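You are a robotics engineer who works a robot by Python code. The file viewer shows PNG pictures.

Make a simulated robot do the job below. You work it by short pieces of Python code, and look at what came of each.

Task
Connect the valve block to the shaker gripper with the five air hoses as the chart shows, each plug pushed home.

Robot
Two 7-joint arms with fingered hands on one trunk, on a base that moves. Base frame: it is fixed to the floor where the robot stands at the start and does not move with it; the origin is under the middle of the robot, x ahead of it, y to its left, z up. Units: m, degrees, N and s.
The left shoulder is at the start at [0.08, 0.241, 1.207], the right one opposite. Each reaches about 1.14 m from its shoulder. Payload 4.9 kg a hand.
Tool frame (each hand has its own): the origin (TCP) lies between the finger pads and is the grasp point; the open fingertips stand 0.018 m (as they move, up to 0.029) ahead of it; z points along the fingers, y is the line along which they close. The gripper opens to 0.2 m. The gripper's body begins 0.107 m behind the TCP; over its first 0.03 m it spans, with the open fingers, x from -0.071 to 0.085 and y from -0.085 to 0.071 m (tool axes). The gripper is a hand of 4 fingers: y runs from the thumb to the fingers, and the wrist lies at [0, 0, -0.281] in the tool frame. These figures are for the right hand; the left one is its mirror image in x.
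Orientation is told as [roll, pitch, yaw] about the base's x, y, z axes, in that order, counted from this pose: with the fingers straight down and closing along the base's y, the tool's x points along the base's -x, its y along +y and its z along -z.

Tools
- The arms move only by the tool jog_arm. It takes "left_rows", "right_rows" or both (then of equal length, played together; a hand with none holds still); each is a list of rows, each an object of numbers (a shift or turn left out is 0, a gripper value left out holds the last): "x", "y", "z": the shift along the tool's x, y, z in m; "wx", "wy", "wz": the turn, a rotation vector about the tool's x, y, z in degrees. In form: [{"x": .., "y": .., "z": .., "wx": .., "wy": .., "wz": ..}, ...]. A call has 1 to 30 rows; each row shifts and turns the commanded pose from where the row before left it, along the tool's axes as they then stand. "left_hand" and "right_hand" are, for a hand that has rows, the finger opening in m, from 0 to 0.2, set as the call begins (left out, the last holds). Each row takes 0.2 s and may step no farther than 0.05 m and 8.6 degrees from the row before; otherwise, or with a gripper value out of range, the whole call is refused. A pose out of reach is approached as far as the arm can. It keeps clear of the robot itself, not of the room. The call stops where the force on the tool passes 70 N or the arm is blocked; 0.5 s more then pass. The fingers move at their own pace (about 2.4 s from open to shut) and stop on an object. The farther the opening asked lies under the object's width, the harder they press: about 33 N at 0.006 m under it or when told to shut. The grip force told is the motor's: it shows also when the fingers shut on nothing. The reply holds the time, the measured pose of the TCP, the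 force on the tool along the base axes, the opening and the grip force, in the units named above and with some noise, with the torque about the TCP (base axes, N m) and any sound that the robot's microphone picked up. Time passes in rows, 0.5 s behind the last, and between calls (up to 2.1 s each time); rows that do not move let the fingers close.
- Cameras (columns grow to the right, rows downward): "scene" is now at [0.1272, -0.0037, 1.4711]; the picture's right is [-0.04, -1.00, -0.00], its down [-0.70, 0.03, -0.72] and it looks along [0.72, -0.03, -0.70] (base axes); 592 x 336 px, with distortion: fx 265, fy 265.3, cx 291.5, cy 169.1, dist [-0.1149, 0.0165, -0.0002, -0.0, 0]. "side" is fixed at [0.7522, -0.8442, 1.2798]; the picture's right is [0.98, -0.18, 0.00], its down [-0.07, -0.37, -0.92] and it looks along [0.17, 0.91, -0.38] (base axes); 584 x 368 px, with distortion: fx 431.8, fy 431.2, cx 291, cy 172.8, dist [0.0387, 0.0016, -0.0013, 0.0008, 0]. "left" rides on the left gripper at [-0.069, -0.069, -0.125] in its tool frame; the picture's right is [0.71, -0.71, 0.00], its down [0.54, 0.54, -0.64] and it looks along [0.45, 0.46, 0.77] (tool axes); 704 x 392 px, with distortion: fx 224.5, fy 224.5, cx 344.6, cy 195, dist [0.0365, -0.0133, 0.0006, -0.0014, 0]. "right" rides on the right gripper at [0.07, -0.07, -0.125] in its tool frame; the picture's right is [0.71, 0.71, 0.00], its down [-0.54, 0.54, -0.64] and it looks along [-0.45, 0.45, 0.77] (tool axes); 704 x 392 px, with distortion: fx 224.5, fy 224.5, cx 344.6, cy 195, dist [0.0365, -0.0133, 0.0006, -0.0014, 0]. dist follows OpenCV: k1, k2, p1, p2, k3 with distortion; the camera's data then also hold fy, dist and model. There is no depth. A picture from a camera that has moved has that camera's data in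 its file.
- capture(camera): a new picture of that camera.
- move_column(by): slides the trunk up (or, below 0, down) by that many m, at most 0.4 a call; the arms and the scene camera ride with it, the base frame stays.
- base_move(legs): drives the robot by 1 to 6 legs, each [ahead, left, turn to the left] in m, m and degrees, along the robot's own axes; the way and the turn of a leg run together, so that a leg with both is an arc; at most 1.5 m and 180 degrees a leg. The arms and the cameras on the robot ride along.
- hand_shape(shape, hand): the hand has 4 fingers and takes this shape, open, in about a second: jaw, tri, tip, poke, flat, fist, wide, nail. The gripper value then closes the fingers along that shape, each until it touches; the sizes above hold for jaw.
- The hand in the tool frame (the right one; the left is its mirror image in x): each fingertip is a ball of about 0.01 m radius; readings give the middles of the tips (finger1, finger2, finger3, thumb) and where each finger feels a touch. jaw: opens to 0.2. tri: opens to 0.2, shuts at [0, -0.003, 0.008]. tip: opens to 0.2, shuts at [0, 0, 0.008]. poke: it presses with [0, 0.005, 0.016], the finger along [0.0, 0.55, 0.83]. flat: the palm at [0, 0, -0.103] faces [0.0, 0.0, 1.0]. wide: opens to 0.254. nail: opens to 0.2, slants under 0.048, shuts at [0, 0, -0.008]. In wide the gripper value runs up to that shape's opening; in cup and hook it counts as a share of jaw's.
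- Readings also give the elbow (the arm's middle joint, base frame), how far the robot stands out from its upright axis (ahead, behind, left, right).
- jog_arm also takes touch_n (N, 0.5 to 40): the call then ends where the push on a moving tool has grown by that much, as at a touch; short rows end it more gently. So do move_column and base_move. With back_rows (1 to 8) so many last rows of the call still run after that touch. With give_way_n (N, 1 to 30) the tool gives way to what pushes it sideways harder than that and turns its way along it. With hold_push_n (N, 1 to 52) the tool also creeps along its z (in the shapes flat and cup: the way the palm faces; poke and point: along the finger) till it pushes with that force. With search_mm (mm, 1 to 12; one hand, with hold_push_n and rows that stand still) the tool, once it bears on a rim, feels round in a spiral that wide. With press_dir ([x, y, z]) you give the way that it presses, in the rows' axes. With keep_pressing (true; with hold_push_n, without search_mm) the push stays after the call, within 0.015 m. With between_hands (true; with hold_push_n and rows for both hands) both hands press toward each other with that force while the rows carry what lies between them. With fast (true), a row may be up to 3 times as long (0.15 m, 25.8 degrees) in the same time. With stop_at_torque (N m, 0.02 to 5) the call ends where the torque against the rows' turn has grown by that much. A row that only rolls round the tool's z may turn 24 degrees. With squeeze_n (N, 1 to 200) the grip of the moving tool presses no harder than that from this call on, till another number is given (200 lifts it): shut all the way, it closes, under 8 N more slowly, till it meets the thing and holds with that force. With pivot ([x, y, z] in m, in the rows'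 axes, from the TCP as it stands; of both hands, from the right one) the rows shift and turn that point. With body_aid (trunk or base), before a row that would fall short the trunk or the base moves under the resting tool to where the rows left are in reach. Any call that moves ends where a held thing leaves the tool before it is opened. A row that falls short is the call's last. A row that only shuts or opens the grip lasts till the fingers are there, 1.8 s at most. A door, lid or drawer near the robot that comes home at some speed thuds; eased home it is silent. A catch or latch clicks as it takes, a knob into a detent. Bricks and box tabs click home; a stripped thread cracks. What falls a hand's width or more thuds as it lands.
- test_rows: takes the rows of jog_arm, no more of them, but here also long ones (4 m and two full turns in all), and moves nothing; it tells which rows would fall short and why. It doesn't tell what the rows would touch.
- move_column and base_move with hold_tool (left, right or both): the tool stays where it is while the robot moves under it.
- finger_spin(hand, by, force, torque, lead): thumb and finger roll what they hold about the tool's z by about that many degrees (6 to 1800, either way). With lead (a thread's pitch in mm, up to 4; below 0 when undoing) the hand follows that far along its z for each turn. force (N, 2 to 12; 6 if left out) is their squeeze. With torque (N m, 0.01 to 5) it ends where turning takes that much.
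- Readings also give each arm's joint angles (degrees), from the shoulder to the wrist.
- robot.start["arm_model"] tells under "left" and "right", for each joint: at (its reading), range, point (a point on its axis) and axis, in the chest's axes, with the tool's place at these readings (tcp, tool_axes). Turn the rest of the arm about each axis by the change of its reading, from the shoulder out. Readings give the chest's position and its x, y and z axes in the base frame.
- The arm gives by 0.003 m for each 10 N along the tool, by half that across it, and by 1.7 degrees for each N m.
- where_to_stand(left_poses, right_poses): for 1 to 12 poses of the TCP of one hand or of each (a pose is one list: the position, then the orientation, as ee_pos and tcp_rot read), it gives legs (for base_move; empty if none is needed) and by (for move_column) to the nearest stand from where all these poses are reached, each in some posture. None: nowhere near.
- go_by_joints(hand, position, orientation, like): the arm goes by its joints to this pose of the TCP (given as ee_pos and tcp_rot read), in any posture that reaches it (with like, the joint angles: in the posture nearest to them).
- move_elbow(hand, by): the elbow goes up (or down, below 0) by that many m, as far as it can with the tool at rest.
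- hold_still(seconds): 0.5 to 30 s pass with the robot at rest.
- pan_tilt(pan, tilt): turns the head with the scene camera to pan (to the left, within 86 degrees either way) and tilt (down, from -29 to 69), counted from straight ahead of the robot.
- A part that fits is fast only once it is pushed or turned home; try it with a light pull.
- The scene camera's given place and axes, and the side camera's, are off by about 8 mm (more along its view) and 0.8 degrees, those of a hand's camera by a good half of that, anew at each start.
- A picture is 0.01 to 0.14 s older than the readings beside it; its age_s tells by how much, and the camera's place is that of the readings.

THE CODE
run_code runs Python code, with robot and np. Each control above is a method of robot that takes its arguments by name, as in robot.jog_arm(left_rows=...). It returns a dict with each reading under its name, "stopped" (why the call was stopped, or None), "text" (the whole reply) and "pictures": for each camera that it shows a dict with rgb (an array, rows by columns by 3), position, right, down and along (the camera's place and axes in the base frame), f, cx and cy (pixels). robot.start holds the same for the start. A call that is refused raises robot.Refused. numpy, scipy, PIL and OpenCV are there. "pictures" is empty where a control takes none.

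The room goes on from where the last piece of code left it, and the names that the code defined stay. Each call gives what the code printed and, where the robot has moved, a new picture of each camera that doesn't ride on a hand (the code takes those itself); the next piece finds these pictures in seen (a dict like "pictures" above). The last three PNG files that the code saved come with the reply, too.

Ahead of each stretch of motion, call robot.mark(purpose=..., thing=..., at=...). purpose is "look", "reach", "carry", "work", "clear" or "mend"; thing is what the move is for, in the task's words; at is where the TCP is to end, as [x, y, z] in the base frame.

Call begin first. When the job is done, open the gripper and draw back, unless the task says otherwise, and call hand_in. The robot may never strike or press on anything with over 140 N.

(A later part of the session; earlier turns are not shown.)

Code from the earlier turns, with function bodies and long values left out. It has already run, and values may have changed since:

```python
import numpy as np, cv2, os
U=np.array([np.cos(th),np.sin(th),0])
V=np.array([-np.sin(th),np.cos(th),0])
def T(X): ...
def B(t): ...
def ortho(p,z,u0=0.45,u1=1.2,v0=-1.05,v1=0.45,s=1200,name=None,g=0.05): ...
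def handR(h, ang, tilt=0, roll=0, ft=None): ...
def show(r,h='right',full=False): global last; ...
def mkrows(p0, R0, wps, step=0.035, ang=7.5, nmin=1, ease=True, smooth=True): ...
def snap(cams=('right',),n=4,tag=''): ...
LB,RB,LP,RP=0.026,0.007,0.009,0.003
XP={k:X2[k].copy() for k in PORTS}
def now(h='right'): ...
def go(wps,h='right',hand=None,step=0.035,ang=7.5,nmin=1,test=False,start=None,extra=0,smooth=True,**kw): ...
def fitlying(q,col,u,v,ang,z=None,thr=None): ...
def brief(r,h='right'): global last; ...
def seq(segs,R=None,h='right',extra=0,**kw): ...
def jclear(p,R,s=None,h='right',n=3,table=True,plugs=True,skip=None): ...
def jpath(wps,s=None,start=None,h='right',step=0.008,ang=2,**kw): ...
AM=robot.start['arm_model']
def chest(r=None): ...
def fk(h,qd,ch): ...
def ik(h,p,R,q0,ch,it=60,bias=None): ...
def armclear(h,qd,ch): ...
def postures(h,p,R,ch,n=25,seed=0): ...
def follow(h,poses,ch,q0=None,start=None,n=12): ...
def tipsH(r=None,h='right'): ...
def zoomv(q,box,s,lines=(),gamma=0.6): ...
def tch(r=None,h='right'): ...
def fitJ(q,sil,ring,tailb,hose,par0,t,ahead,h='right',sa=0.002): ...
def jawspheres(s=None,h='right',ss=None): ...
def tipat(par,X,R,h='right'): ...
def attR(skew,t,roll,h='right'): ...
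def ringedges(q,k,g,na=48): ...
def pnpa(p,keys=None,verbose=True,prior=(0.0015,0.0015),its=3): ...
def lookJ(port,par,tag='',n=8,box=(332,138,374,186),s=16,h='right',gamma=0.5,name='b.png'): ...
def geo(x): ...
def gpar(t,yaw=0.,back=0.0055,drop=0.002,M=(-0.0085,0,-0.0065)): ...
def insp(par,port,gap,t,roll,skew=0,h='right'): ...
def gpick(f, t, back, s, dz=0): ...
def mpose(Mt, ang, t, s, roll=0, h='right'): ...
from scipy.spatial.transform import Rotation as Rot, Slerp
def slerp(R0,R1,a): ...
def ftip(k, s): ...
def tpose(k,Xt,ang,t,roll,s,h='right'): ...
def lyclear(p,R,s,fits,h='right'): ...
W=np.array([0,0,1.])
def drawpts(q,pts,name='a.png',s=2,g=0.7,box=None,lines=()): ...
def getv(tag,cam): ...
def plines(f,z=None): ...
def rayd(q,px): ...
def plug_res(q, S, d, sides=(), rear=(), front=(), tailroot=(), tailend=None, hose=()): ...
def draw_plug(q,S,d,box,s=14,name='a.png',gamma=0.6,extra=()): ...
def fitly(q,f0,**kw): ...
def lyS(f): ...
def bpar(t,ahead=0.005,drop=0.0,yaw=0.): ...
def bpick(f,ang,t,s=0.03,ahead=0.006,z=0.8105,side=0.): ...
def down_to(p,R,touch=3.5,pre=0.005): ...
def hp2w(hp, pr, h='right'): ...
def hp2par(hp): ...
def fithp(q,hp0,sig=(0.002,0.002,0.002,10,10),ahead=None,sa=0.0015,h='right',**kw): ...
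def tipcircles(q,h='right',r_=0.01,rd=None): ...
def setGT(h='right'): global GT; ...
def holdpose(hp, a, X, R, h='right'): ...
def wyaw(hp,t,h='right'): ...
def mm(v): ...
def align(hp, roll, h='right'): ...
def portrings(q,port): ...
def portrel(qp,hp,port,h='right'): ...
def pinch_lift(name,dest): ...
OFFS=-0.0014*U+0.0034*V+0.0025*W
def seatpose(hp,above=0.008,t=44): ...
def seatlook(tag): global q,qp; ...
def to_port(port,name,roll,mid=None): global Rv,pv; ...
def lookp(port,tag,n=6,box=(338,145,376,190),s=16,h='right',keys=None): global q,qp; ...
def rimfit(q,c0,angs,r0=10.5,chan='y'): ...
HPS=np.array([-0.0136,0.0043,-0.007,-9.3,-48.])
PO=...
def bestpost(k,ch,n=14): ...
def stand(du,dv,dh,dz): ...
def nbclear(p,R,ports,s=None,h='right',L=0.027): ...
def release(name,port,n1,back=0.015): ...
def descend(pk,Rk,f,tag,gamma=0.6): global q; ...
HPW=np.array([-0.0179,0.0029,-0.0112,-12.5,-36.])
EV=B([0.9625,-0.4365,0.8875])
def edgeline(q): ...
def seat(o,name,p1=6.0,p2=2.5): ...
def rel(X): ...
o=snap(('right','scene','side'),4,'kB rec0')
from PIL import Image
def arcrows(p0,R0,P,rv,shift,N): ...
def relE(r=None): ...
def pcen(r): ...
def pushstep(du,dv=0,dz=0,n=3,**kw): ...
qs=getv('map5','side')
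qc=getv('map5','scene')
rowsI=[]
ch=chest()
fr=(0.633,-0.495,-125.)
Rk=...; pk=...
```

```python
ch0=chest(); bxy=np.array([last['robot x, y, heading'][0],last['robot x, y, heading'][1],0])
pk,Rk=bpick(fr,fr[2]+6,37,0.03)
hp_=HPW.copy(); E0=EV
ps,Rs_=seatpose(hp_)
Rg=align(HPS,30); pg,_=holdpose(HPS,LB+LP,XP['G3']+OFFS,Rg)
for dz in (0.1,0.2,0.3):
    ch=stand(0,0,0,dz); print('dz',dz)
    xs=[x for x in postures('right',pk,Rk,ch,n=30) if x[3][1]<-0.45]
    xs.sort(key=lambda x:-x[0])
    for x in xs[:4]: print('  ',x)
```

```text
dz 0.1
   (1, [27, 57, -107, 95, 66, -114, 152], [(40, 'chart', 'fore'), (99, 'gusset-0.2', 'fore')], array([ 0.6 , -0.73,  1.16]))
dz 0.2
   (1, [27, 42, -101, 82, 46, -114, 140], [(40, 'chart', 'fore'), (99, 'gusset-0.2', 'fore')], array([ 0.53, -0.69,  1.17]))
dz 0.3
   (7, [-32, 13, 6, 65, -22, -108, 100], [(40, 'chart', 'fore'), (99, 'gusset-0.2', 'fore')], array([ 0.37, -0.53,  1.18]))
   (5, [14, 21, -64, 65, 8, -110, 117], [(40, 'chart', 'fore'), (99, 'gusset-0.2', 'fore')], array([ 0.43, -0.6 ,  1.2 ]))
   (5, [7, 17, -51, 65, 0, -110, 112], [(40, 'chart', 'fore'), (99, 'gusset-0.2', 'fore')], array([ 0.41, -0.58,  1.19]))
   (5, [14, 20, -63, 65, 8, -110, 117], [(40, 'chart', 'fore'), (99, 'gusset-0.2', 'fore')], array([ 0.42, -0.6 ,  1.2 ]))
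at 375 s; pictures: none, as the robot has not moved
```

```python
p1,R1=now('right')
for dz in (0.3,0.34):
    ch=stand(0,0,0,dz); print('dz',dz)
    q0=np.array(last['right_joint angles'],float)
    for z_ in np.linspace(0,dz,8): q0,e_=ik('right',p1,R1,q0,stand(0,0,0,z_))
    path=[(p1-0.03*U+0.03*W,R1),(B([0.80,-0.58,0.93]),attR(-20,40,10)),(B([0.68,-0.53,0.90]),handR('right',-75,37)),(pk+0.02*W,Rk),(pk,Rk),
          (B([0.71,-0.48,0.84]),handR('right',-60,37)),(B([0.85,-0.47,0.89]),attR(-10,42,20)),(ps,Rs_),(ps-0.08*U,Rs_),(pg-0.02*U,Rg),(pg,Rg)]
    for x in follow('right',path,ch,q0=q0): print('  ',x)
ortho(qs,0.801,0.55,0.98,-0.62,-0.15,2000,'a.png')
ortho(qc,0.801,0.55,0.98,-0.62,-0.15,2000,'b.png')
```

```text
dz 0.3
   (np.float64(0.1), 57, [50, 3, -39, 74, 61, -37, -83], [(183, 'table', 'fore'), (260, 'base', 'fore')], array([ 0.31, -0.62,  1.16]))
   (np.float64(0.0), 43, [53, -15, -47, 104, -11, -56, -29], [(278, 'chart', 'fore'), (307, 'table', 'fore')], array([ 0.22, -0.51,  1.17]))
   (np.float64(0.0), 30, [77, -32, -71, 91, -68, -72, 36], [(145, 'chart', 'fore'), (160, 'gusset-0.2', 'fore')], array([ 0.23, -0.37,  1.22]))
   (np.float64(0.0), 4, [103, -40, -79, 69, -77, -84, 76], [(48, 'chart', 'fore'), (108, 'gusset-0.2', 'fore')], array([ 0.35, -0.33,  1.26]))
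   (np.float64(0.1), 3, [104, -38, -82, 65, -75, -84, 79], [(40, 'chart', 'fore'), (99, 'gusset-0.2', 'fore')], array([ 0.35, -0.35,  1.25]))
   (np.float64(0.0), 4, [78, -30, -75, 80, -68, -61, 34], [(117, 'chart', 'fore'), (117, 'gusset-0.2', 'fore')], array([ 0.24, -0.38,  1.22]))
   (np.float64(0.0), 31, [54, -7, -59, 90, 1, -45, -26], [(208, 'chart', 'fore'), (251, 'table', 'fore')], array([ 0.26, -0.55,  1.16]))
   (np.float64(0.0), 53, [42, 21, -61, 60, 90, -28, -77], [(185, 'jawL', 'fore'), (186, 'jawR', 'fore')], array([ 0.4 , -0.69,  1.2 ]))
   (np.float64(0.0), 45, [62, 5, -64, 75, 71, -40, -75], [(186, 'table', 'fore'), (254, 'base', 'fore')], array([ 0.31, -0.63,  1.17]))
   (np.float64(0.0), 41, [65, 12, -61, 66, 70, -36, -85], [(164, 'table', 'fore'), (241, 'base', 'fore')], array([ 0.33, -0.68,  1.18]))
   (np.float64(0.0), 42, [60, 16, -60, 62, 74, -33, -84], [(164, 'table', 'fore'), (223, 'base', 'fore')], array([ 0.35, -0.7 ,  1.18]))
dz 0.34
   (np.float64(0.1), 51, [49, 6, -41, 65, 71, -33, -92], [(183, 'table', 'fore'), (260, 'base', 'fore')], array([ 0.32, -0.64,  1.21]))
   (np.float64(0.0), 49, [55, -15, -48, 98, -11, -50, -30], [(278, 'chart', 'fore'), (307, 'table', 'fore')], array([ 0.22, -0.51,  1.21]))
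   (np.float64(0.0), 25, [82, -35, -69, 85, -72, -64, 38], [(145, 'chart', 'fore'), (160, 'gusset-0.2', 'fore')], array([ 0.25, -0.35,  1.27]))
   (np.float64(2.9), 1, [106, -33, -90, 60, -68, -87, 83], [(49, 'chart', 'fore'), (107, 'gusset-0.2', 'fore')], array([ 0.35, -0.37,  1.27]))
   (np.float64(21.4), 1, [106, -35, -84, 57, -73, -82, 83], [(47, 'chart', 'fore'), (88, 'gusset-0.2', 'fore')], array([ 0.36, -0.36,  1.28]))
   (np.float64(0.0), 1, [79, -16, -92, 72, -56, -70, 46], [(117, 'chart', 'fore'), (117, 'gusset-0.2', 'fore')], array([ 0.26, -0.46,  1.22]))
   (np.float64(0.0), 32, [45, -4, -53, 83, 2, -39, -22], [(208, 'chart', 'fore'), (251, 'table', 'fore')], array([ 0.27, -0.57,  1.2 ]))
   (np.float64(0.0), 48, [32, 22, -51, 50, 102, -29, -92], [(185, 'jawL', 'fore'), (186, 'jawR', 'fore')], array([ 0.42, -0.67,  1.24]))
   (np.float64(0.0), 49, [51, 7, -56, 66, 80, -36, -84], [(186, 'table', 'fore'), (254, 'base', 'fore')], array([ 0.32, -0.64,  1.21]))
   (np.float64(0.0), 52, [55, 14, -52, 56, 81, -33, -96], [(164, 'table', 'fore'), (241, 'base', 'fore')], array([ 0.35, -0.69,  1.22]))
   (np.float64(0.0), 50, [50, 17, -51, 52, 86, -31, -97], [(164, 'table', 'fore'), (223, 'base', 'fore')], array([ 0.37, -0.7 ,  1.23]))
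at 375 s; pictures: a.png, b.png
```

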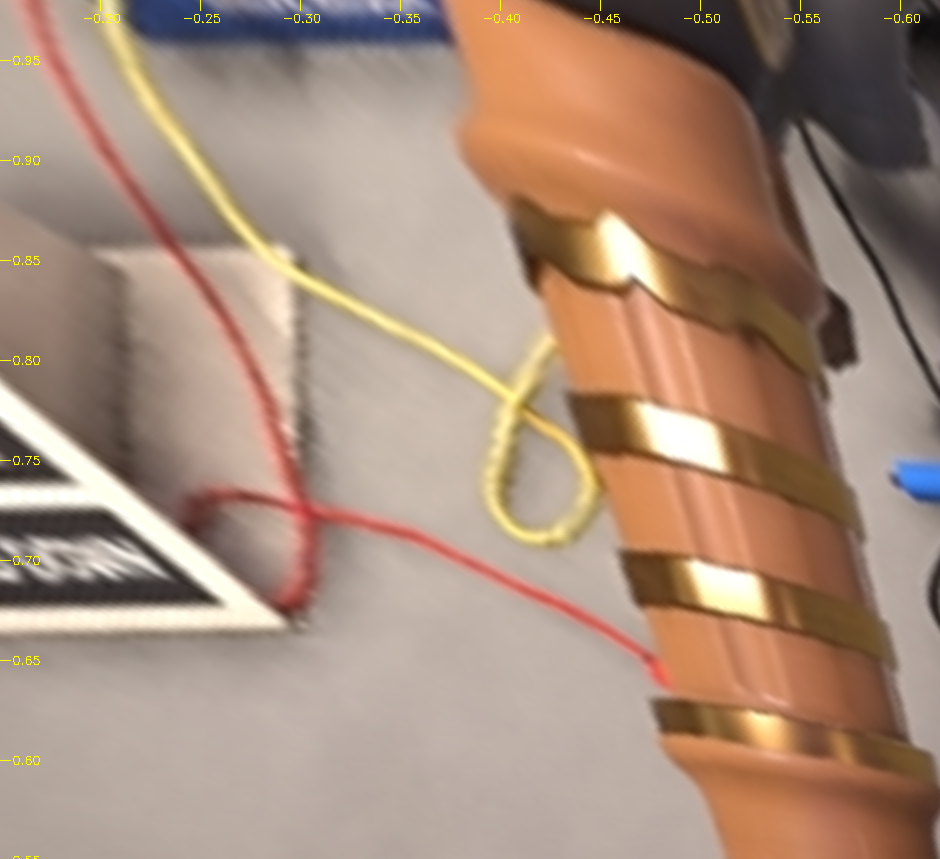

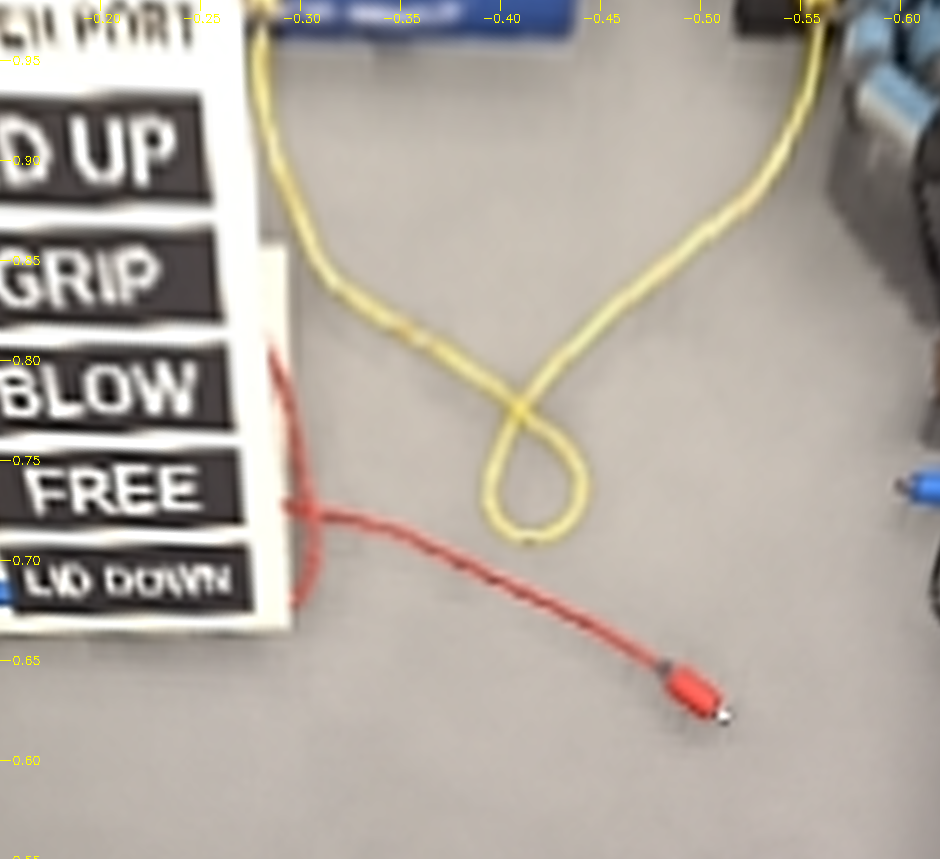

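```python
def release(name,port,roll,op=0.0245,up=0.03,back=0.03):
    n1=-V*np.sin(np.radians(roll))+W*np.cos(np.radians(roll))
    p1,R1=now('right')
    robot.mark(purpose='clear',thing='%s hose plug in %s'%(name,port),at=(p1-back*U+up*n1).tolist())
    return seq([(mm(-0.001*U+0.0005*n1),1),(mm(-0.005*U+0.003*n1),1),(mm(-0.008*U+0.007*n1),1),(mm(-(back-0.014)*U+(up-0.0105)*n1),2)],right_hand=op,squeeze_n=14,touch_n=12)
r=release('black','FREE',30,up=0.04,back=0.04)
print(r['stopped'],tch())
snap(['right'],2,'G2 done'); q=getv('G2 done','right')
Image.fromarray(zoomv(q,(250,60,460,220),5)).save('a.png')
```

```text
t 377.6 T [ 0.9    -0.6106  0.8939] [60.1, -9.1, -30.6] F [-0.3 -0.4  0.3] M [ 0.03 -0.01  0.03] open 0.024 grip 0.0 stop None heard None
   touch [] tips [[21.0, 1.2, 7.7], [-0.4, 20.8, 8.5], [-21.3, 0.7, 8.1], [-0.3, -21.9, 8.8]]
None []
at 378 s; pictures: scene, side, a.png
```

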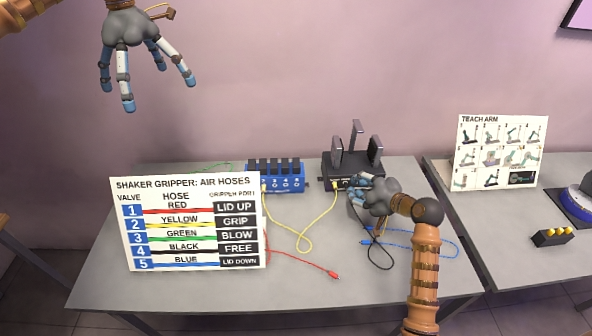

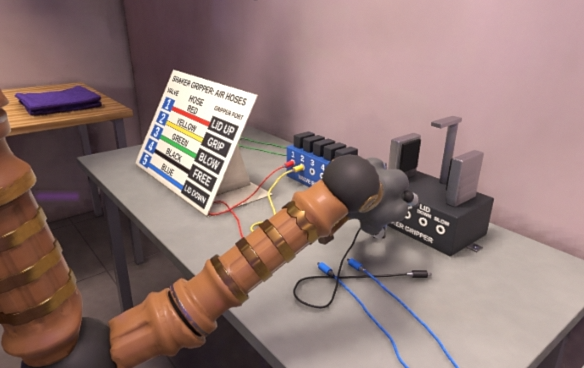

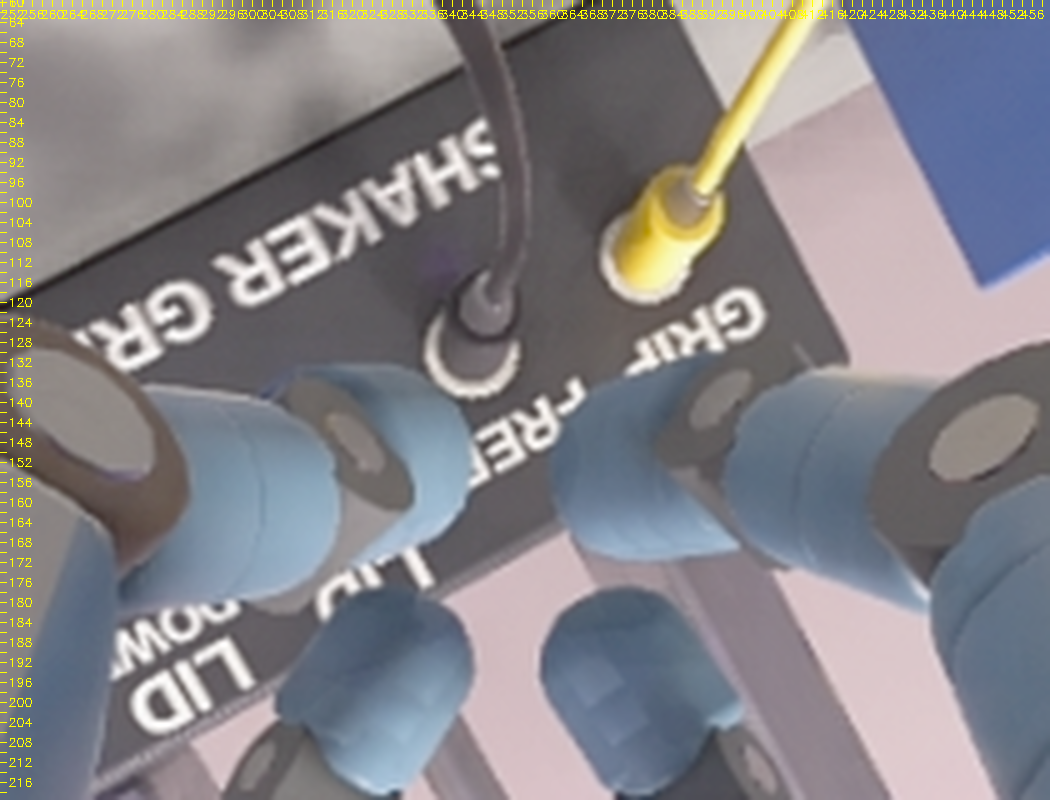

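```python
robot.mark(purpose='reach',thing='red hose plug',at=pk.tolist())
r=robot.move_column(by=0.33,hold_tool='right'); show(r,'right'); print(r['stopped'], r['trunk travel left (down, up)'])
fr=(0.633,-0.495,-125.)
pk,Rk=bpick(fr,fr[2]+6,36,0.03)
w=[(B([0.80,-0.585,0.915]),attR(-25,42,12)),(B([0.68,-0.535,0.885]),handR('right',-80,37)),(pk+0.018*W,Rk)]
print(jpath(w,0.03)); go(w,test=True,step=0.045,ang=8)
```

```text
t 382.9 stop None | T [ 0.8998 -0.6107  0.8937] rpy [60.1, -9.2, -30.6] F [-0.3  0.4  0.4] M [-0.01  0.    0.  ] open 0.024 grip 0.0 q [50.6, 3.3, -37.3, 70.7, 65.8, -38.4, -90.4] elb [ 0.3  -0.63  1.19] {}
None [-0.657, 0.183]
[(10.3, 'table', 'LL2', 1.0), (31.8, 'chart', 'cam', 0.98), (35.1, 'base', 'UR2', 0.02), (45.3, 'plugG2', 'LR2', 0.02), (53.4, 'plugG1', 'LL2', 0.02)]
18 every row is in reach
right fingertips at the last pose, as now bent (base frame): [[0.81, -0.124, 0.829], [0.809, -0.147, 0.846], [0.779, -0.147, 0.846], [0.779, -0.123, 0.828]]
at 383 s; pictures: scene, side
```

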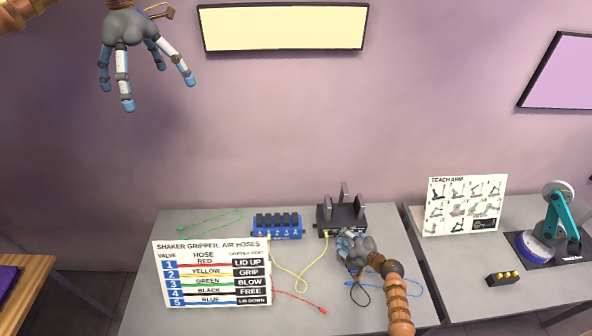

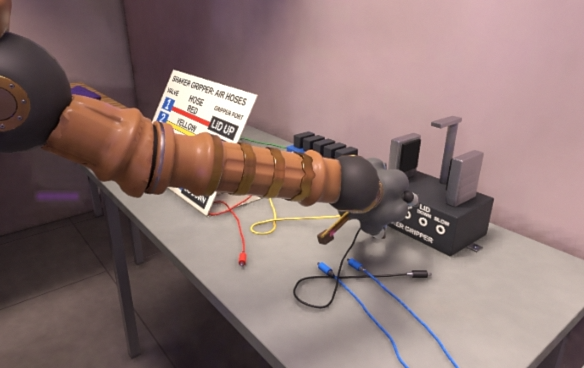

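```python
snap(('scene',),6,'high map')
r=go(w,hand=0.03,step=0.045,ang=8)
print(armclear('right',np.array(r['right_joint angles']),chest(r)))
snap(['right'],3,'rA over'); q=getv('rA over','right')
f=fitlying(q,'r',*fr); print(f)
draw_plug(q,*lyS(f),(320,100,385,170),s=10)
```

```text
t 387.5 stop None | T [ 0.6373 -0.4925  0.8464] rpy [27.3, -24.5, -141.6] F [-0.5 -0.4  0.4] M [-0.    0.01  0.05] open 0.0306 grip 0.0 q [105.6, -41.1, -75.7, 64.4, -80.1, -78.4, 78.2] elb [ 0.36 -0.33  1.3 ] {"right joints allow a turn about the tool's z of": [90.0, -250.0]}
 settled [ 0.6369 -0.4922  0.8455] err [1.8 0.6 0.6] [-0.07 -0.06  0.06]
([(55, 'chart', 'fore'), (114, 'gusset-0.2', 'fore')], array([ 0.36, -0.33,  1.3 ]))
(np.float64(0.6337911985715268), np.float64(-0.4952032952025467), np.float64(-127.08626464786053))
at 388 s; pictures: scene, side, a.png
```

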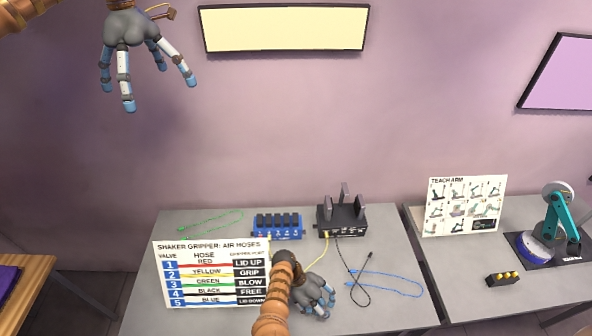

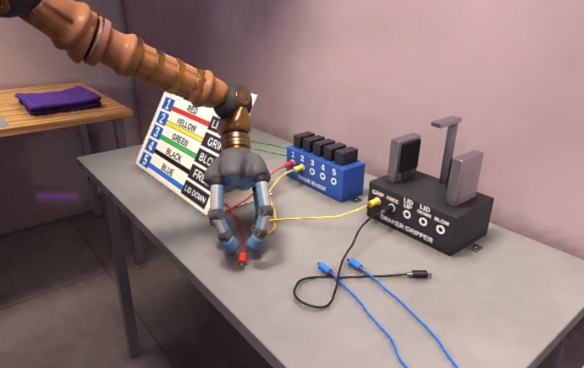

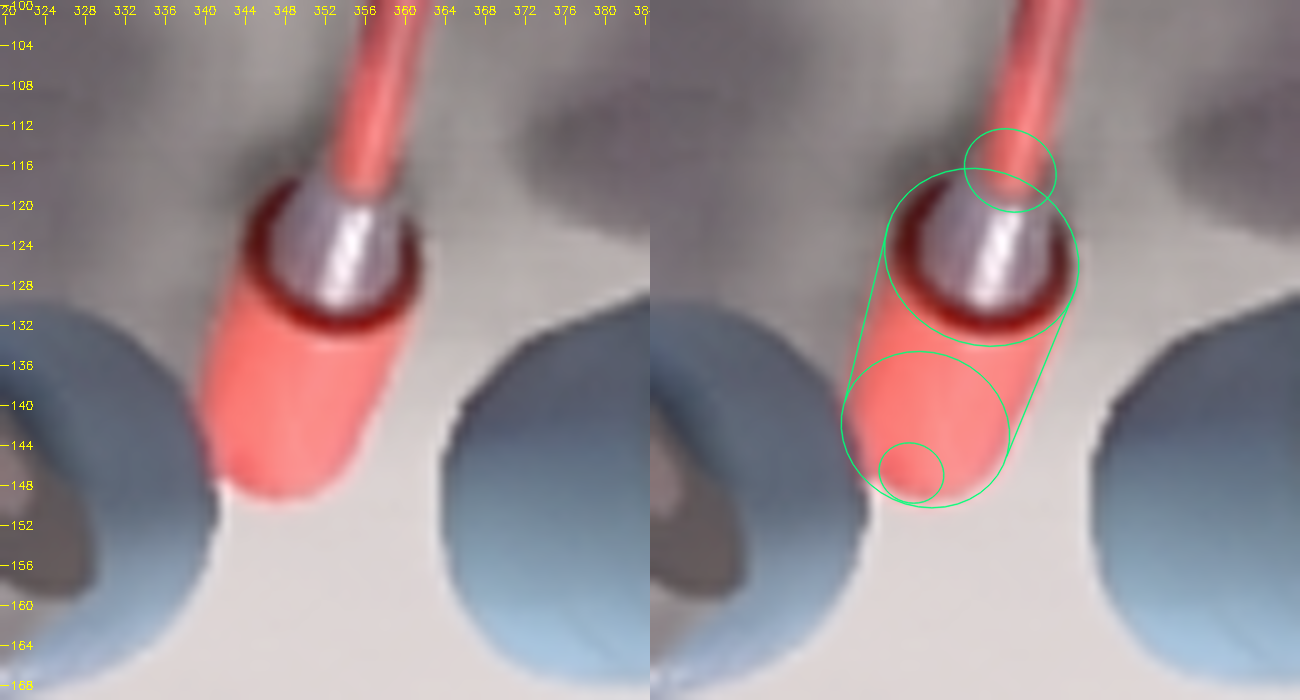

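```python
pk,Rk=bpick(f,f[2]+5,36.5,0.03)
E0=EV; hp=HPW.copy(); ps,Rs_=seatpose(hp,above=0.007)
def transit_w(pd_,Rk):
    return [(pd_+0.007*W,Rk),(B([0.655,-0.492,0.848]),handR('right',-100,37)),(B([0.745,-0.480,0.872]),handR('right',-52,38)),(B([0.885,-0.474,0.910]),attR(-6,42,28)),(ps,Rs_)]
st=(pk-0.0105*W,Rk); w=transit_w(pk,Rk)
print(T(ps),jpath(w,None,start=(pk+0.005*W,Rk)))
rows=mkrows(*st,w,0.045,8.4); print(len(rows),[round(np.hypot(np.hypot(x['x'],x['y']),x['z'])*1000) for x in rows],[round(np.hypot(np.hypot(x['wx'],x['wy']),x['wz']),1) for x in rows])
go([(pk,Rk)]+w,test=True,step=0.045,ang=8.4)
```

```text
[ 0.9712 -0.4585  0.9127] [(11.6, 'valve', 'LR2', 1.0), (11.9, 'table', 'LR2', 0.01), (12.1, 'jawL', 'UR0', 1.0), (14.6, 'sol5', 'LL2', 1.0), (20.1, 'chart', 'cam', 0.12)]
19 [19, 9, 10, 11, 13, 15, 17, 18, 19, 19, 21, 22, 23, 24, 25, 26, 30, 32, 17] [np.float64(0.9), np.float64(8.3), np.float64(8.3), np.float64(8.3), np.float64(8.3), np.float64(8.3), np.float64(8.3), np.float64(8.3), np.float64(8.3), np.float64(8.0), np.float64(8.3), np.float64(8.3), np.float64(8.3), np.float64(8.3), np.float64(8.3), np.float64(8.1), np.float64(8.3), np.float64(8.3), np.float64(4.2)]
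19 right hand would fall short: row 1 (row 1: joint 1 at its end (1 is at the shoulder); short by 0.009 m and 2.0 degrees; another posture of the arm reaches the last pose; with body_aid the robot looks for a place from which the rows are in reach)
right fingertips at the last pose, as now bent (base frame): [[1.052, 0.074, 0.91], [1.081, 0.073, 0.93], [1.097, 0.055, 0.906], [1.069, 0.055, 0.885]]
at 388 s; pictures: scene, side
```

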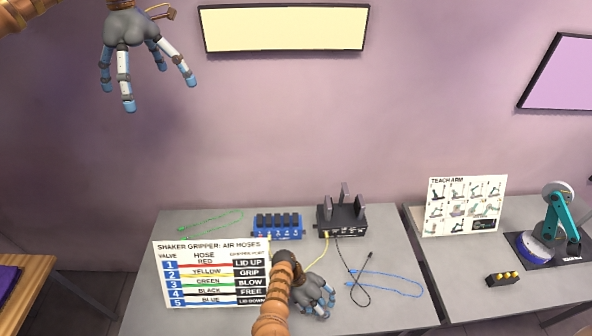

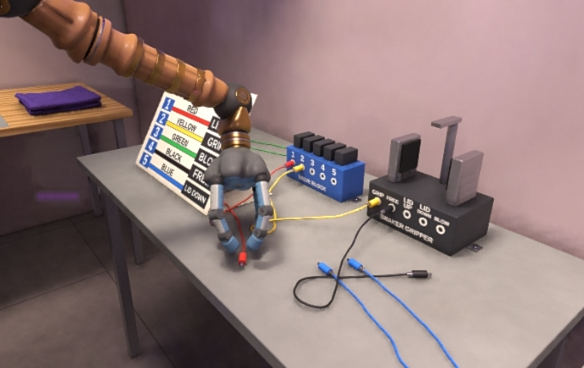

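```python
ch0=chest(); p1,R1=now('right')
for dz in (-0.05,-0.08,-0.11,-0.15):
    q0=np.array(last['right_joint angles'],float)
    for z_ in np.linspace(0,dz,6): q0,e_=ik('right',p1,R1,q0,stand(0,0,0,z_))
    print(dz,np.round(q0))
    for x in follow('right',[(pk,Rk)]+w,stand(0,0,0,dz),q0=q0): print('   ',x[:3],x[4])
```

```text
-0.05 [105. -49. -68.  73. -89. -75.  72.]
    (np.float64(0.1), 1, [106, -44, -75, 68, -82, -81, 77]) [ 0.37 -0.32  1.26]
    (np.float64(0.0), 1, [106, -45, -73, 70, -83, -80, 76]) [ 0.37 -0.31  1.26]
    (np.float64(0.1), 2, [101, -53, -61, 76, -98, -62, 60]) [ 0.35 -0.26  1.31]
    (np.float64(0.0), 7, [93, -54, -57, 87, -86, -33, 11]) [ 0.3  -0.25  1.31]
    (np.float64(0.1), 11, [93, -16, -80, 91, 16, -52, -52]) [ 0.29 -0.48  1.16]
    (np.float64(268.0), 1, [106, 1, -110, 72, 67, -45, -65]) [ 0.29 -0.6   1.14]
-0.08 [104. -54. -65.  78. -92. -74.  69.]
    (np.float64(0.1), 2, [105, -49, -69, 74, -88, -78, 73]) [ 0.37 -0.29  1.26]
    (np.float64(0.0), 2, [105, -51, -68, 75, -89, -78, 73]) [ 0.37 -0.28  1.26]
    (np.float64(0.1), 2, [100, -57, -60, 81, -99, -62, 57]) [ 0.34 -0.24  1.3 ]
    (np.float64(0.0), 8, [92, -57, -57, 92, -84, -34, 6]) [ 0.3  -0.23  1.3 ]
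    (np.float64(0.0), 8, [95, -22, -78, 95, 14, -57, -57]) [ 0.3  -0.44  1.14]
    (np.float64(242.5), 1, [106, 5, -111, 78, 64, -44, -58]) [ 0.28 -0.63  1.11]
-0.11 [104. -58. -64.  83. -95. -73.  66.]
    (np.float64(0.0), 2, [105, -54, -66, 79, -92, -77, 70]) [ 0.37 -0.26  1.25]
    (np.float64(0.0), 2, [105, -55, -66, 80, -93, -76, 70]) [ 0.37 -0.26  1.26]
    (np.float64(0.1), 3, [99, -59, -60, 86, -100, -62, 54]) [ 0.34 -0.23  1.28]
    (np.float64(0.0), 6, [92, -60, -58, 96, -82, -35, 2]) [ 0.29 -0.22  1.28]
    (np.float64(0.0), 6, [98, -28, -76, 99, 10, -62, -61]) [ 0.31 -0.4   1.13]
    (np.float64(168.3), 1, [106, -14, -93, 81, 51, -61, -69]) [ 0.32 -0.5   1.1 ]
-0.15 [103. -62. -63.  88. -97. -73.  63.]
    (np.float64(0.0), 3, [104, -60, -64, 85, -96, -75, 67]) [ 0.38 -0.24  1.25]
    (np.float64(0.0), 3, [104, -60, -64, 86, -97, -75, 66]) [ 0.38 -0.24  1.25]
    (np.float64(0.1), 3, [98, -62, -61, 91, -100, -63, 51]) [ 0.33 -0.22  1.26]
    (np.float64(0.0), 4, [90, -62, -59, 101, -81, -37, -2]) [ 0.28 -0.21  1.26]
    (np.float64(0.0), 4, [102, -37, -73, 104, 5, -68, -70]) [ 0.34 -0.35  1.13]
    (np.float64(224.7), 1, [106, -31, -75, 88, 37, -77, -78]) [ 0.35 -0.39  1.1 ]
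at 388 s; pictures: none, as the robot has not moved
```

```python
def jac(h,qd,ch):
    p0,R0=fk(h,qd,ch)[:2]; J=np.zeros((6,7))
    for i in range(7):
        q2=qd.copy(); q2[i]+=0.01; p,R=fk(h,q2,ch)[:2]
        J[:3,i]=(p-p0)/0.01; J[3:,i]=Rot.from_matrix(R@R0.T).as_rotvec()/0.01*0.3
    return J
def manifold(h,p,R,q0,ch,steps=14,d=6):
    lim=np.array(AM[h]['range']); out=[]
    def solve(qd):
        for _ in range(8):
            pp,RR=fk(h,qd,ch)[:2]; e=np.r_[p-pp,Rot.from_matrix(R@RR.T).as_rotvec()*0.3]
            qd=qd+np.linalg.pinv(jac(h,qd,ch))@e
        return qd
    qs_=solve(np.array(q0,float))
    for sg in (-1,1):
        qd=qs_.copy(); nv0=None; part=[]
        for k in range(steps):
            nv=np.linalg.svd(jac(h,qd,ch))[2][-1]
            if nv0 is None: nv=nv*sg*np.sign(nv[2])
            elif nv@nv0<0: nv=-nv
            nv0=nv; qd=solve(qd+d*nv); part.append(qd.copy())
        out=part[::-1]+[qs_] if sg<0 else out+part
    return [(round(np.minimum(x-lim[:,0],lim[:,1]-x).min()),np.round(x).astype(int).tolist(),np.round(T(fk(h,x,ch)[2][3]),2).tolist()) for x in out]
for dz in (0,-0.1,-0.17):
    print(dz)
    for x in manifold('right',pk,Rk,last['right_joint angles'],stand(0,0,0,dz),steps=7,d=9): print('  ',x)
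```

```text
0
   (-10, [117, -22, -120, 57, -45, -96, 93], [0.36, -0.44, 1.23])
   (-7, [114, -24, -113, 57, -50, -95, 91], [0.36, -0.43, 1.24])
   (-5, [112, -26, -107, 57, -55, -93, 89], [0.36, -0.42, 1.24])
   (-4, [111, -29, -100, 57, -60, -90, 88], [0.36, -0.4, 1.25])
   (-3, [110, -32, -94, 57, -65, -87, 86], [0.37, -0.39, 1.26])
   (-3, [110, -35, -89, 57, -70, -85, 85], [0.37, -0.37, 1.27])
   (-3, [110, -38, -83, 57, -76, -81, 84], [0.38, -0.36, 1.28])
   (-4, [111, -41, -78, 57, -81, -78, 84], [0.39, -0.34, 1.29])
   (-5, [112, -44, -73, 57, -87, -75, 83], [0.4, -0.33, 1.31])
   (-7, [114, -46, -68, 57, -93, -72, 83], [0.41, -0.32, 1.32])
   (-9, [116, -49, -63, 57, -99, -68, 84], [0.42, -0.32, 1.33])
   (-11, [118, -52, -58, 57, -105, -65, 84], [0.43, -0.31, 1.35])
   (-13, [120, -54, -54, 57, -111, -62, 85], [0.45, -0.31, 1.36])
   (-15, [122, -57, -49, 57, -118, -59, 87], [0.46, -0.31, 1.37])
   (-17, [124, -59, -45, 57, -124, -56, 89], [0.48, -0.31, 1.38])
-0.1
   (3, [104, -21, -111, 77, -47, -109, 84], [0.33, -0.44, 1.13])
   (5, [102, -24, -105, 77, -51, -107, 82], [0.32, -0.42, 1.13])
   (7, [100, -27, -99, 77, -56, -104, 79], [0.32, -0.4, 1.14])
   (8, [99, -30, -94, 77, -61, -101, 77], [0.32, -0.38, 1.15])
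   (8, [99, -34, -89, 77, -66, -97, 76], [0.33, -0.36, 1.17])
   (8, [99, -38, -84, 77, -71, -94, 74], [0.33, -0.34, 1.18])
   (7, [100, -42, -79, 77, -76, -89, 73], [0.34, -0.32, 1.2])
   (5, [102, -46, -75, 77, -81, -85, 72], [0.35, -0.3, 1.22])
   (4, [103, -49, -71, 77, -86, -81, 71], [0.36, -0.28, 1.24])
   (2, [105, -53, -66, 77, -91, -77, 71], [0.37, -0.27, 1.26])
   (0, [107, -57, -62, 77, -97, -72, 72], [0.39, -0.26, 1.28])
   (-3, [110, -60, -58, 77, -102, -68, 72], [0.41, -0.25, 1.3])
   (-5, [112, -64, -54, 77, -107, -64, 74], [0.42, -0.25, 1.32])
   (-8, [115, -67, -50, 77, -113, -60, 75], [0.44, -0.24, 1.34])
   (-10, [117, -69, -46, 77, -119, -56, 77], [0.46, -0.25, 1.35])
-0.17
   (-2, [101, -21, -110, 87, -50, -117, 77], [0.32, -0.43, 1.06])
   (1, [98, -24, -104, 87, -54, -114, 75], [0.31, -0.41, 1.07])
   (4, [97, -28, -99, 87, -59, -111, 73], [0.31, -0.39, 1.08])
   (7, [96, -32, -94, 87, -64, -108, 71], [0.31, -0.36, 1.09])
   (11, [96, -36, -89, 87, -68, -104, 69], [0.31, -0.34, 1.11])
   (11, [96, -40, -85, 87, -73, -99, 67], [0.32, -0.32, 1.12])
   (10, [97, -44, -80, 87, -78, -95, 66], [0.32, -0.3, 1.14])
   (9, [98, -48, -76, 87, -83, -90, 65], [0.33, -0.28, 1.16])
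   (7, [100, -53, -72, 87, -87, -85, 65], [0.34, -0.26, 1.19])
   (5, [102, -57, -68, 87, -92, -81, 65], [0.36, -0.24, 1.21])
   (3, [104, -61, -64, 87, -97, -76, 65], [0.37, -0.23, 1.24])
   (1, [106, -65, -61, 87, -101, -71, 66], [0.39, -0.22, 1.26])
   (-3, [108, -69, -57, 87, -106, -67, 67], [0.41, -0.22, 1.28])
   (-6, [111, -72, -53, 87, -111, -62, 69], [0.43, -0.22, 1.31])
   (-9, [114, -75, -49, 87, -117, -58, 71], [0.44, -0.22, 1.33])
at 388 s; pictures: none, as the robot has not moved
```

```python
r=robot.move_column(by=-0.15,hold_tool='right'); show(r,'right'); print(r['stopped'], r['trunk travel left (down, up)'])
print(armclear('right',np.array(r['right_joint angles']),chest(r)))
snap(['right'],3,'rA over2'); q=getv('rA over2','right')
f=fitlying(q,'r',*f); print(f)
pk,Rk=bpick(f,f[2]+5,36.5,0.03); w=transit_w(pk,Rk)
go([(pk-0.006*W,Rk)]+w,test=True,step=0.045,ang=8.4)
draw_plug(q,*lyS(f),(320,100,385,170),s=10)
```

```text
t 390.2 stop None | T [ 0.637  -0.493   0.8461] rpy [27.1, -24.5, -141.6] F [-0.2  0.5 -0.5] M [-0.03  0.01  0.04] open 0.0306 grip 0.1 q [96.1, -48.9, -74.7, 89.3, -82.7, -87.7, 62.8] elb [ 0.32 -0.27  1.19] {}
None [-0.507, 0.333]
([(57, 'chart', 'fore'), (114, 'gusset-0.2', 'fore')], array([ 0.32, -0.27,  1.19]))
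(np.float64(0.6324197251003372), np.float64(-0.4972746149451557), np.float64(-127.37042779203233))
20 every row is in reach
right fingertips at the last pose, as now bent (base frame): [[1.053, 0.075, 0.909], [1.081, 0.074, 0.928], [1.098, 0.056, 0.905], [1.07, 0.056, 0.884]]
at 390 s; pictures: scene, side, a.png
```

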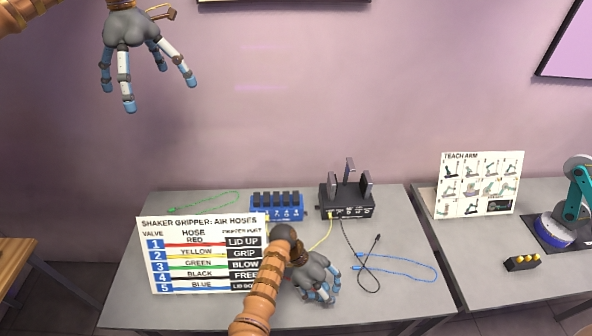

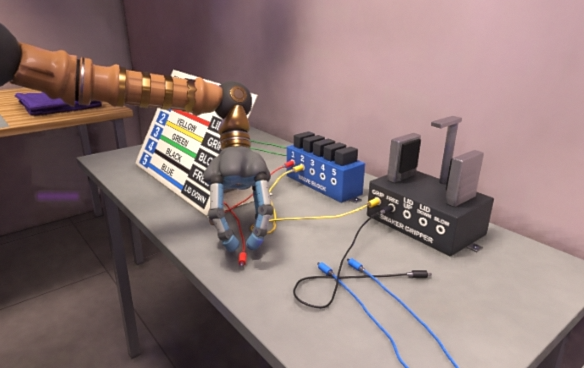

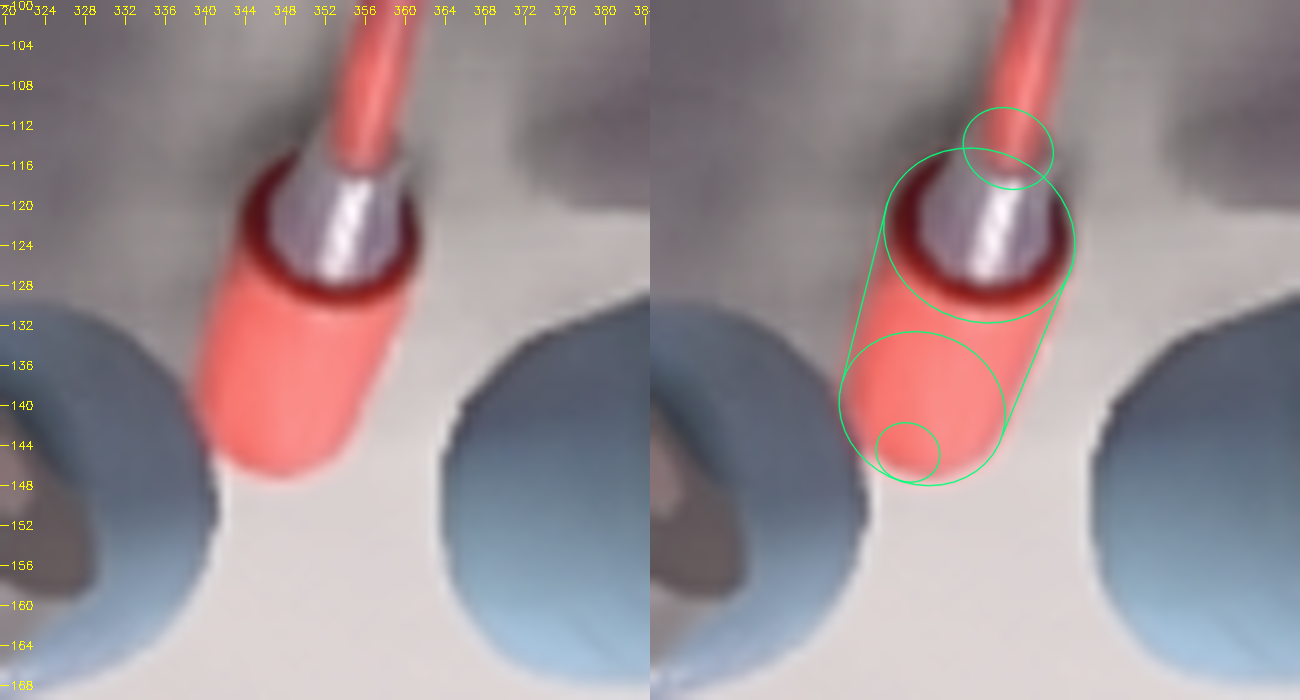

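```python
robot.mark(purpose='reach',thing='red hose plug',at=pk.tolist())
descend(pk,Rk,f,'rA down')
```

```text
t 391.2 stop None | T [ 0.636  -0.4952  0.8335] rpy [27.6, -25.3, -145.2] F [ 0.4 -0.3 -0.5] M [-0.03 -0.02  0.03] open 0.0306 grip 0.0 q [98.7, -48.6, -74.7, 86.1, -82.9, -88.2, 66.5] elb [ 0.33 -0.28  1.19] {"right joints allow a turn about the tool's z of": [100.0, -250.0]}
 settled [ 0.6347 -0.495   0.8334] err [ 0.1 -0.  -1.1] [-0.06  0.14  0.03]
t 392.8 T [ 0.635  -0.4957  0.8279] [27.5, -25.2, -145.0] F [ 0.4 -0.3  1.4] M [0.   0.02 0.  ] open 0.0312 grip 0.0 stop stopped in row 5 (right hand): the force on the tool changed by as much as was asked; the commanded pose now lies on the row's line, as far along as the tool got heard None
   touch [None, None, None, [6.7, -24.5, 18.8]] tips [[26.0, 0.3, 7.4], [-0.4, 23.6, 8.6], [-23.6, -0.3, 8.4], [0.5, -23.6, 6.5]]
[[-18.2, 18.6, -7.4], [17.0, 16.4, -8.6], [16.5, -16.9, -8.4], [-17.0, -16.3, -6.5]] [None, None, None, [-22.1, -12.6, -18.8]]
at 393 s; pictures: scene, side, a.png
```

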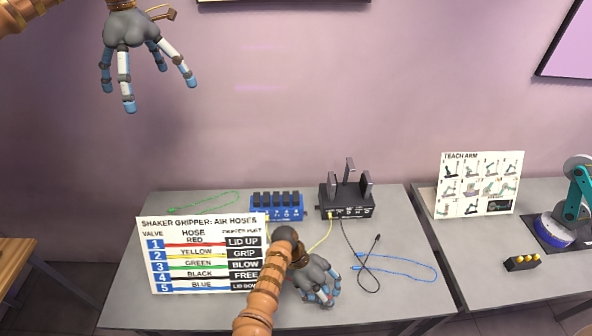

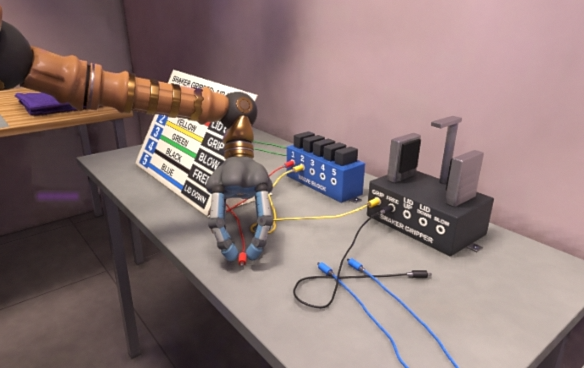

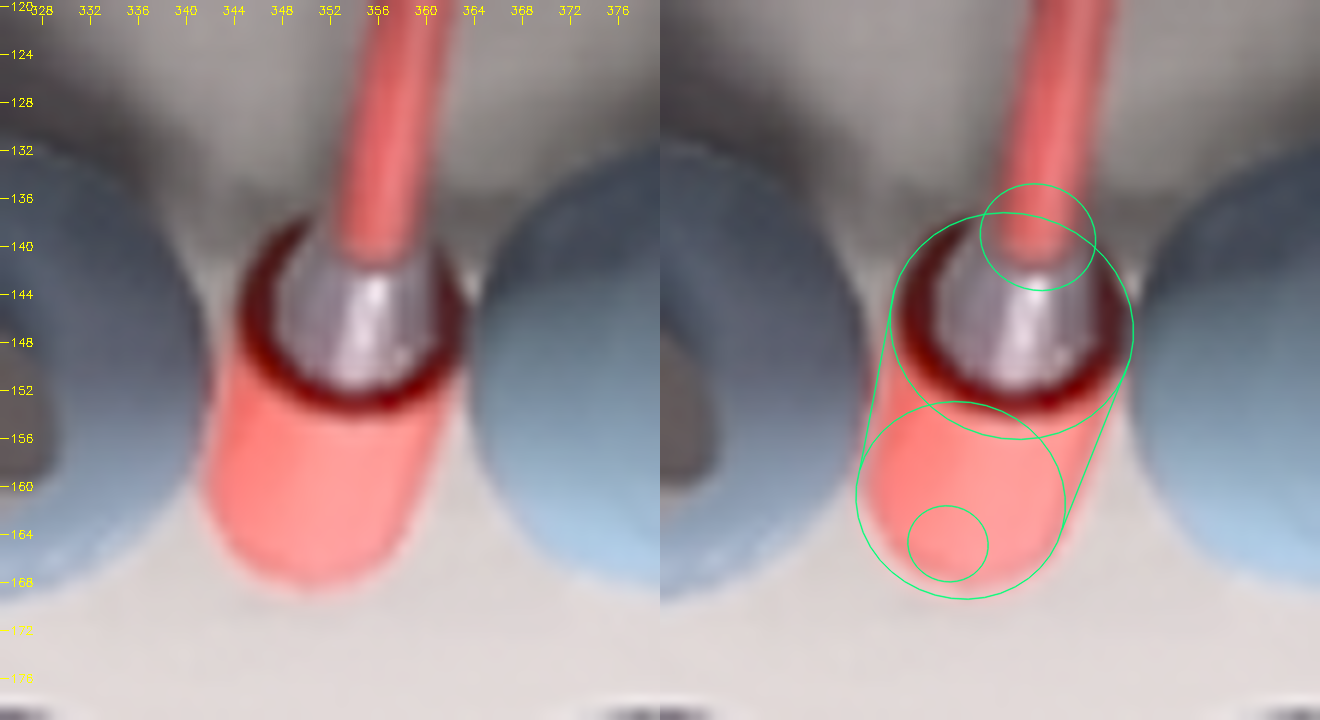

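```python
def pinch_carry_seat(name,dest,wfun,step=0.045,ang=8.4):
    global o,hp
    pd_,Rd=now('right'); hp=HPW.copy()
    r=seq([((0,0,-6),1),((0,0,-4.5),1)],right_hand=0.016,squeeze_n=14,extra=4)
    print(np.round(tipsH(),1).tolist(),tch())
    if r['right_gripper_force']<4 or r['stopped']: print('NO PINCH'); return False
    w=wfun(pd_,Rd)
    robot.mark(purpose='carry',thing=name+' hose plug to '+dest,at=w[-1][0].tolist())
    r=go(w,start=(pd_-0.0105*W,Rd),step=step,ang=ang)
    print(np.round(tipsH(),1).tolist(),tch())
    if r['stopped'] or r['right_gripper_force']<2: print('LOST?'); return False
    o=seatlook(name+' seat pre %d'%r['time_s'])
    if abs(o[2])>0.008 or not 0<o[1]<0.016 or abs(o[0]-0.971)>0.008: print('ODD'); return False
    ok=seat(o,name)
    snap(['right'],2,name+' seated'); 
    Image.fromarray(zoomv(getv(name+' seated','right'),(325,125,385,190),12)).save('b.png')
    return ok
ok=pinch_carry_seat('red','the LID UP port',transit_w)
```

```text
t 394.4 T [ 0.6358 -0.4922  0.8209] [27.4, -25.1, -145.1] F [-0.7  2.8  9.7] M [ 0.05  0.02 -0.02] open 0.0223 grip 4.6 stop None heard None
   touch [[16.2, -0.6, 7.8], None, None, [4.6, -12.0, 11.1]] tips [[16.7, 6.3, 6.4], [0.1, 14.1, 4.2], [-13.1, 0.8, 4.0], [0.0, -14.1, 4.7]]
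[[-7.4, 16.3, -6.4], [9.9, 10.0, -4.2], [9.8, -8.7, -4.0], [-10.0, -10.0, -4.7]] [[-11.9, 11.0, -7.8], None, None, [-11.7, -5.2, -11.1]]
t 397.2 stop stopped in row 13 (right hand): the held thing left the tool; the commanded pose is now the measured one | T [ 0.7787 -0.4763  0.8828] rpy [32.3, -19.1, -65.0] F [-0.5  0.7 -0.1] M [ 0.03  0.01 -0.03] open 0.0162 grip 12.5 q [72.5, -31.6, -72.5, 107.0, -46.5, -62.3, -4.7] elb [ 0.21 -0.37  1.11] {"right joints allow a turn about the tool's z of": [210.0, -190.0], 'stopped in row 13 (right hand)': 'the held thing left the tool; the commanded pose is now the measured one'}
 settled [ 0.7778 -0.4764  0.8845] err [-193.4  -17.9  -28.1] [-32.82  24.87 -44.46]
[[-8.3, 8.8, -4.4], [7.7, 8.0, -4.1], [6.6, -7.4, -4.8], [-9.3, -8.0, -5.3]] []
LOST?
at 397 s; pictures: scene, side
```

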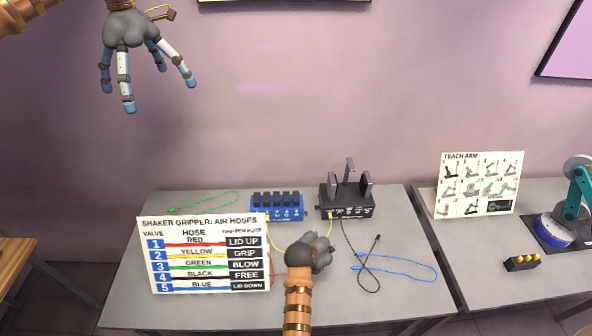

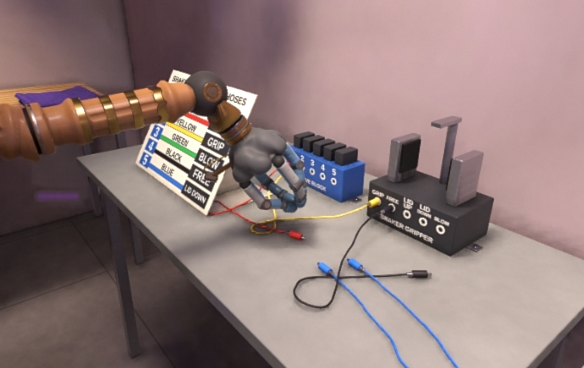

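```python
snap(('right','side','scene'),4,'rA fell')
qs=getv('rA fell','side'); q=getv('rA fell','right')
ortho(qs,0.804,0.60,0.95,-0.66,-0.25,2400,'a.png')
Image.fromarray(q['rgb'].astype(np.uint8)).resize((1408,784),Image.LANCZOS).save('b.png')
```

```text
at 397 s; pictures: a.png, b.png
```

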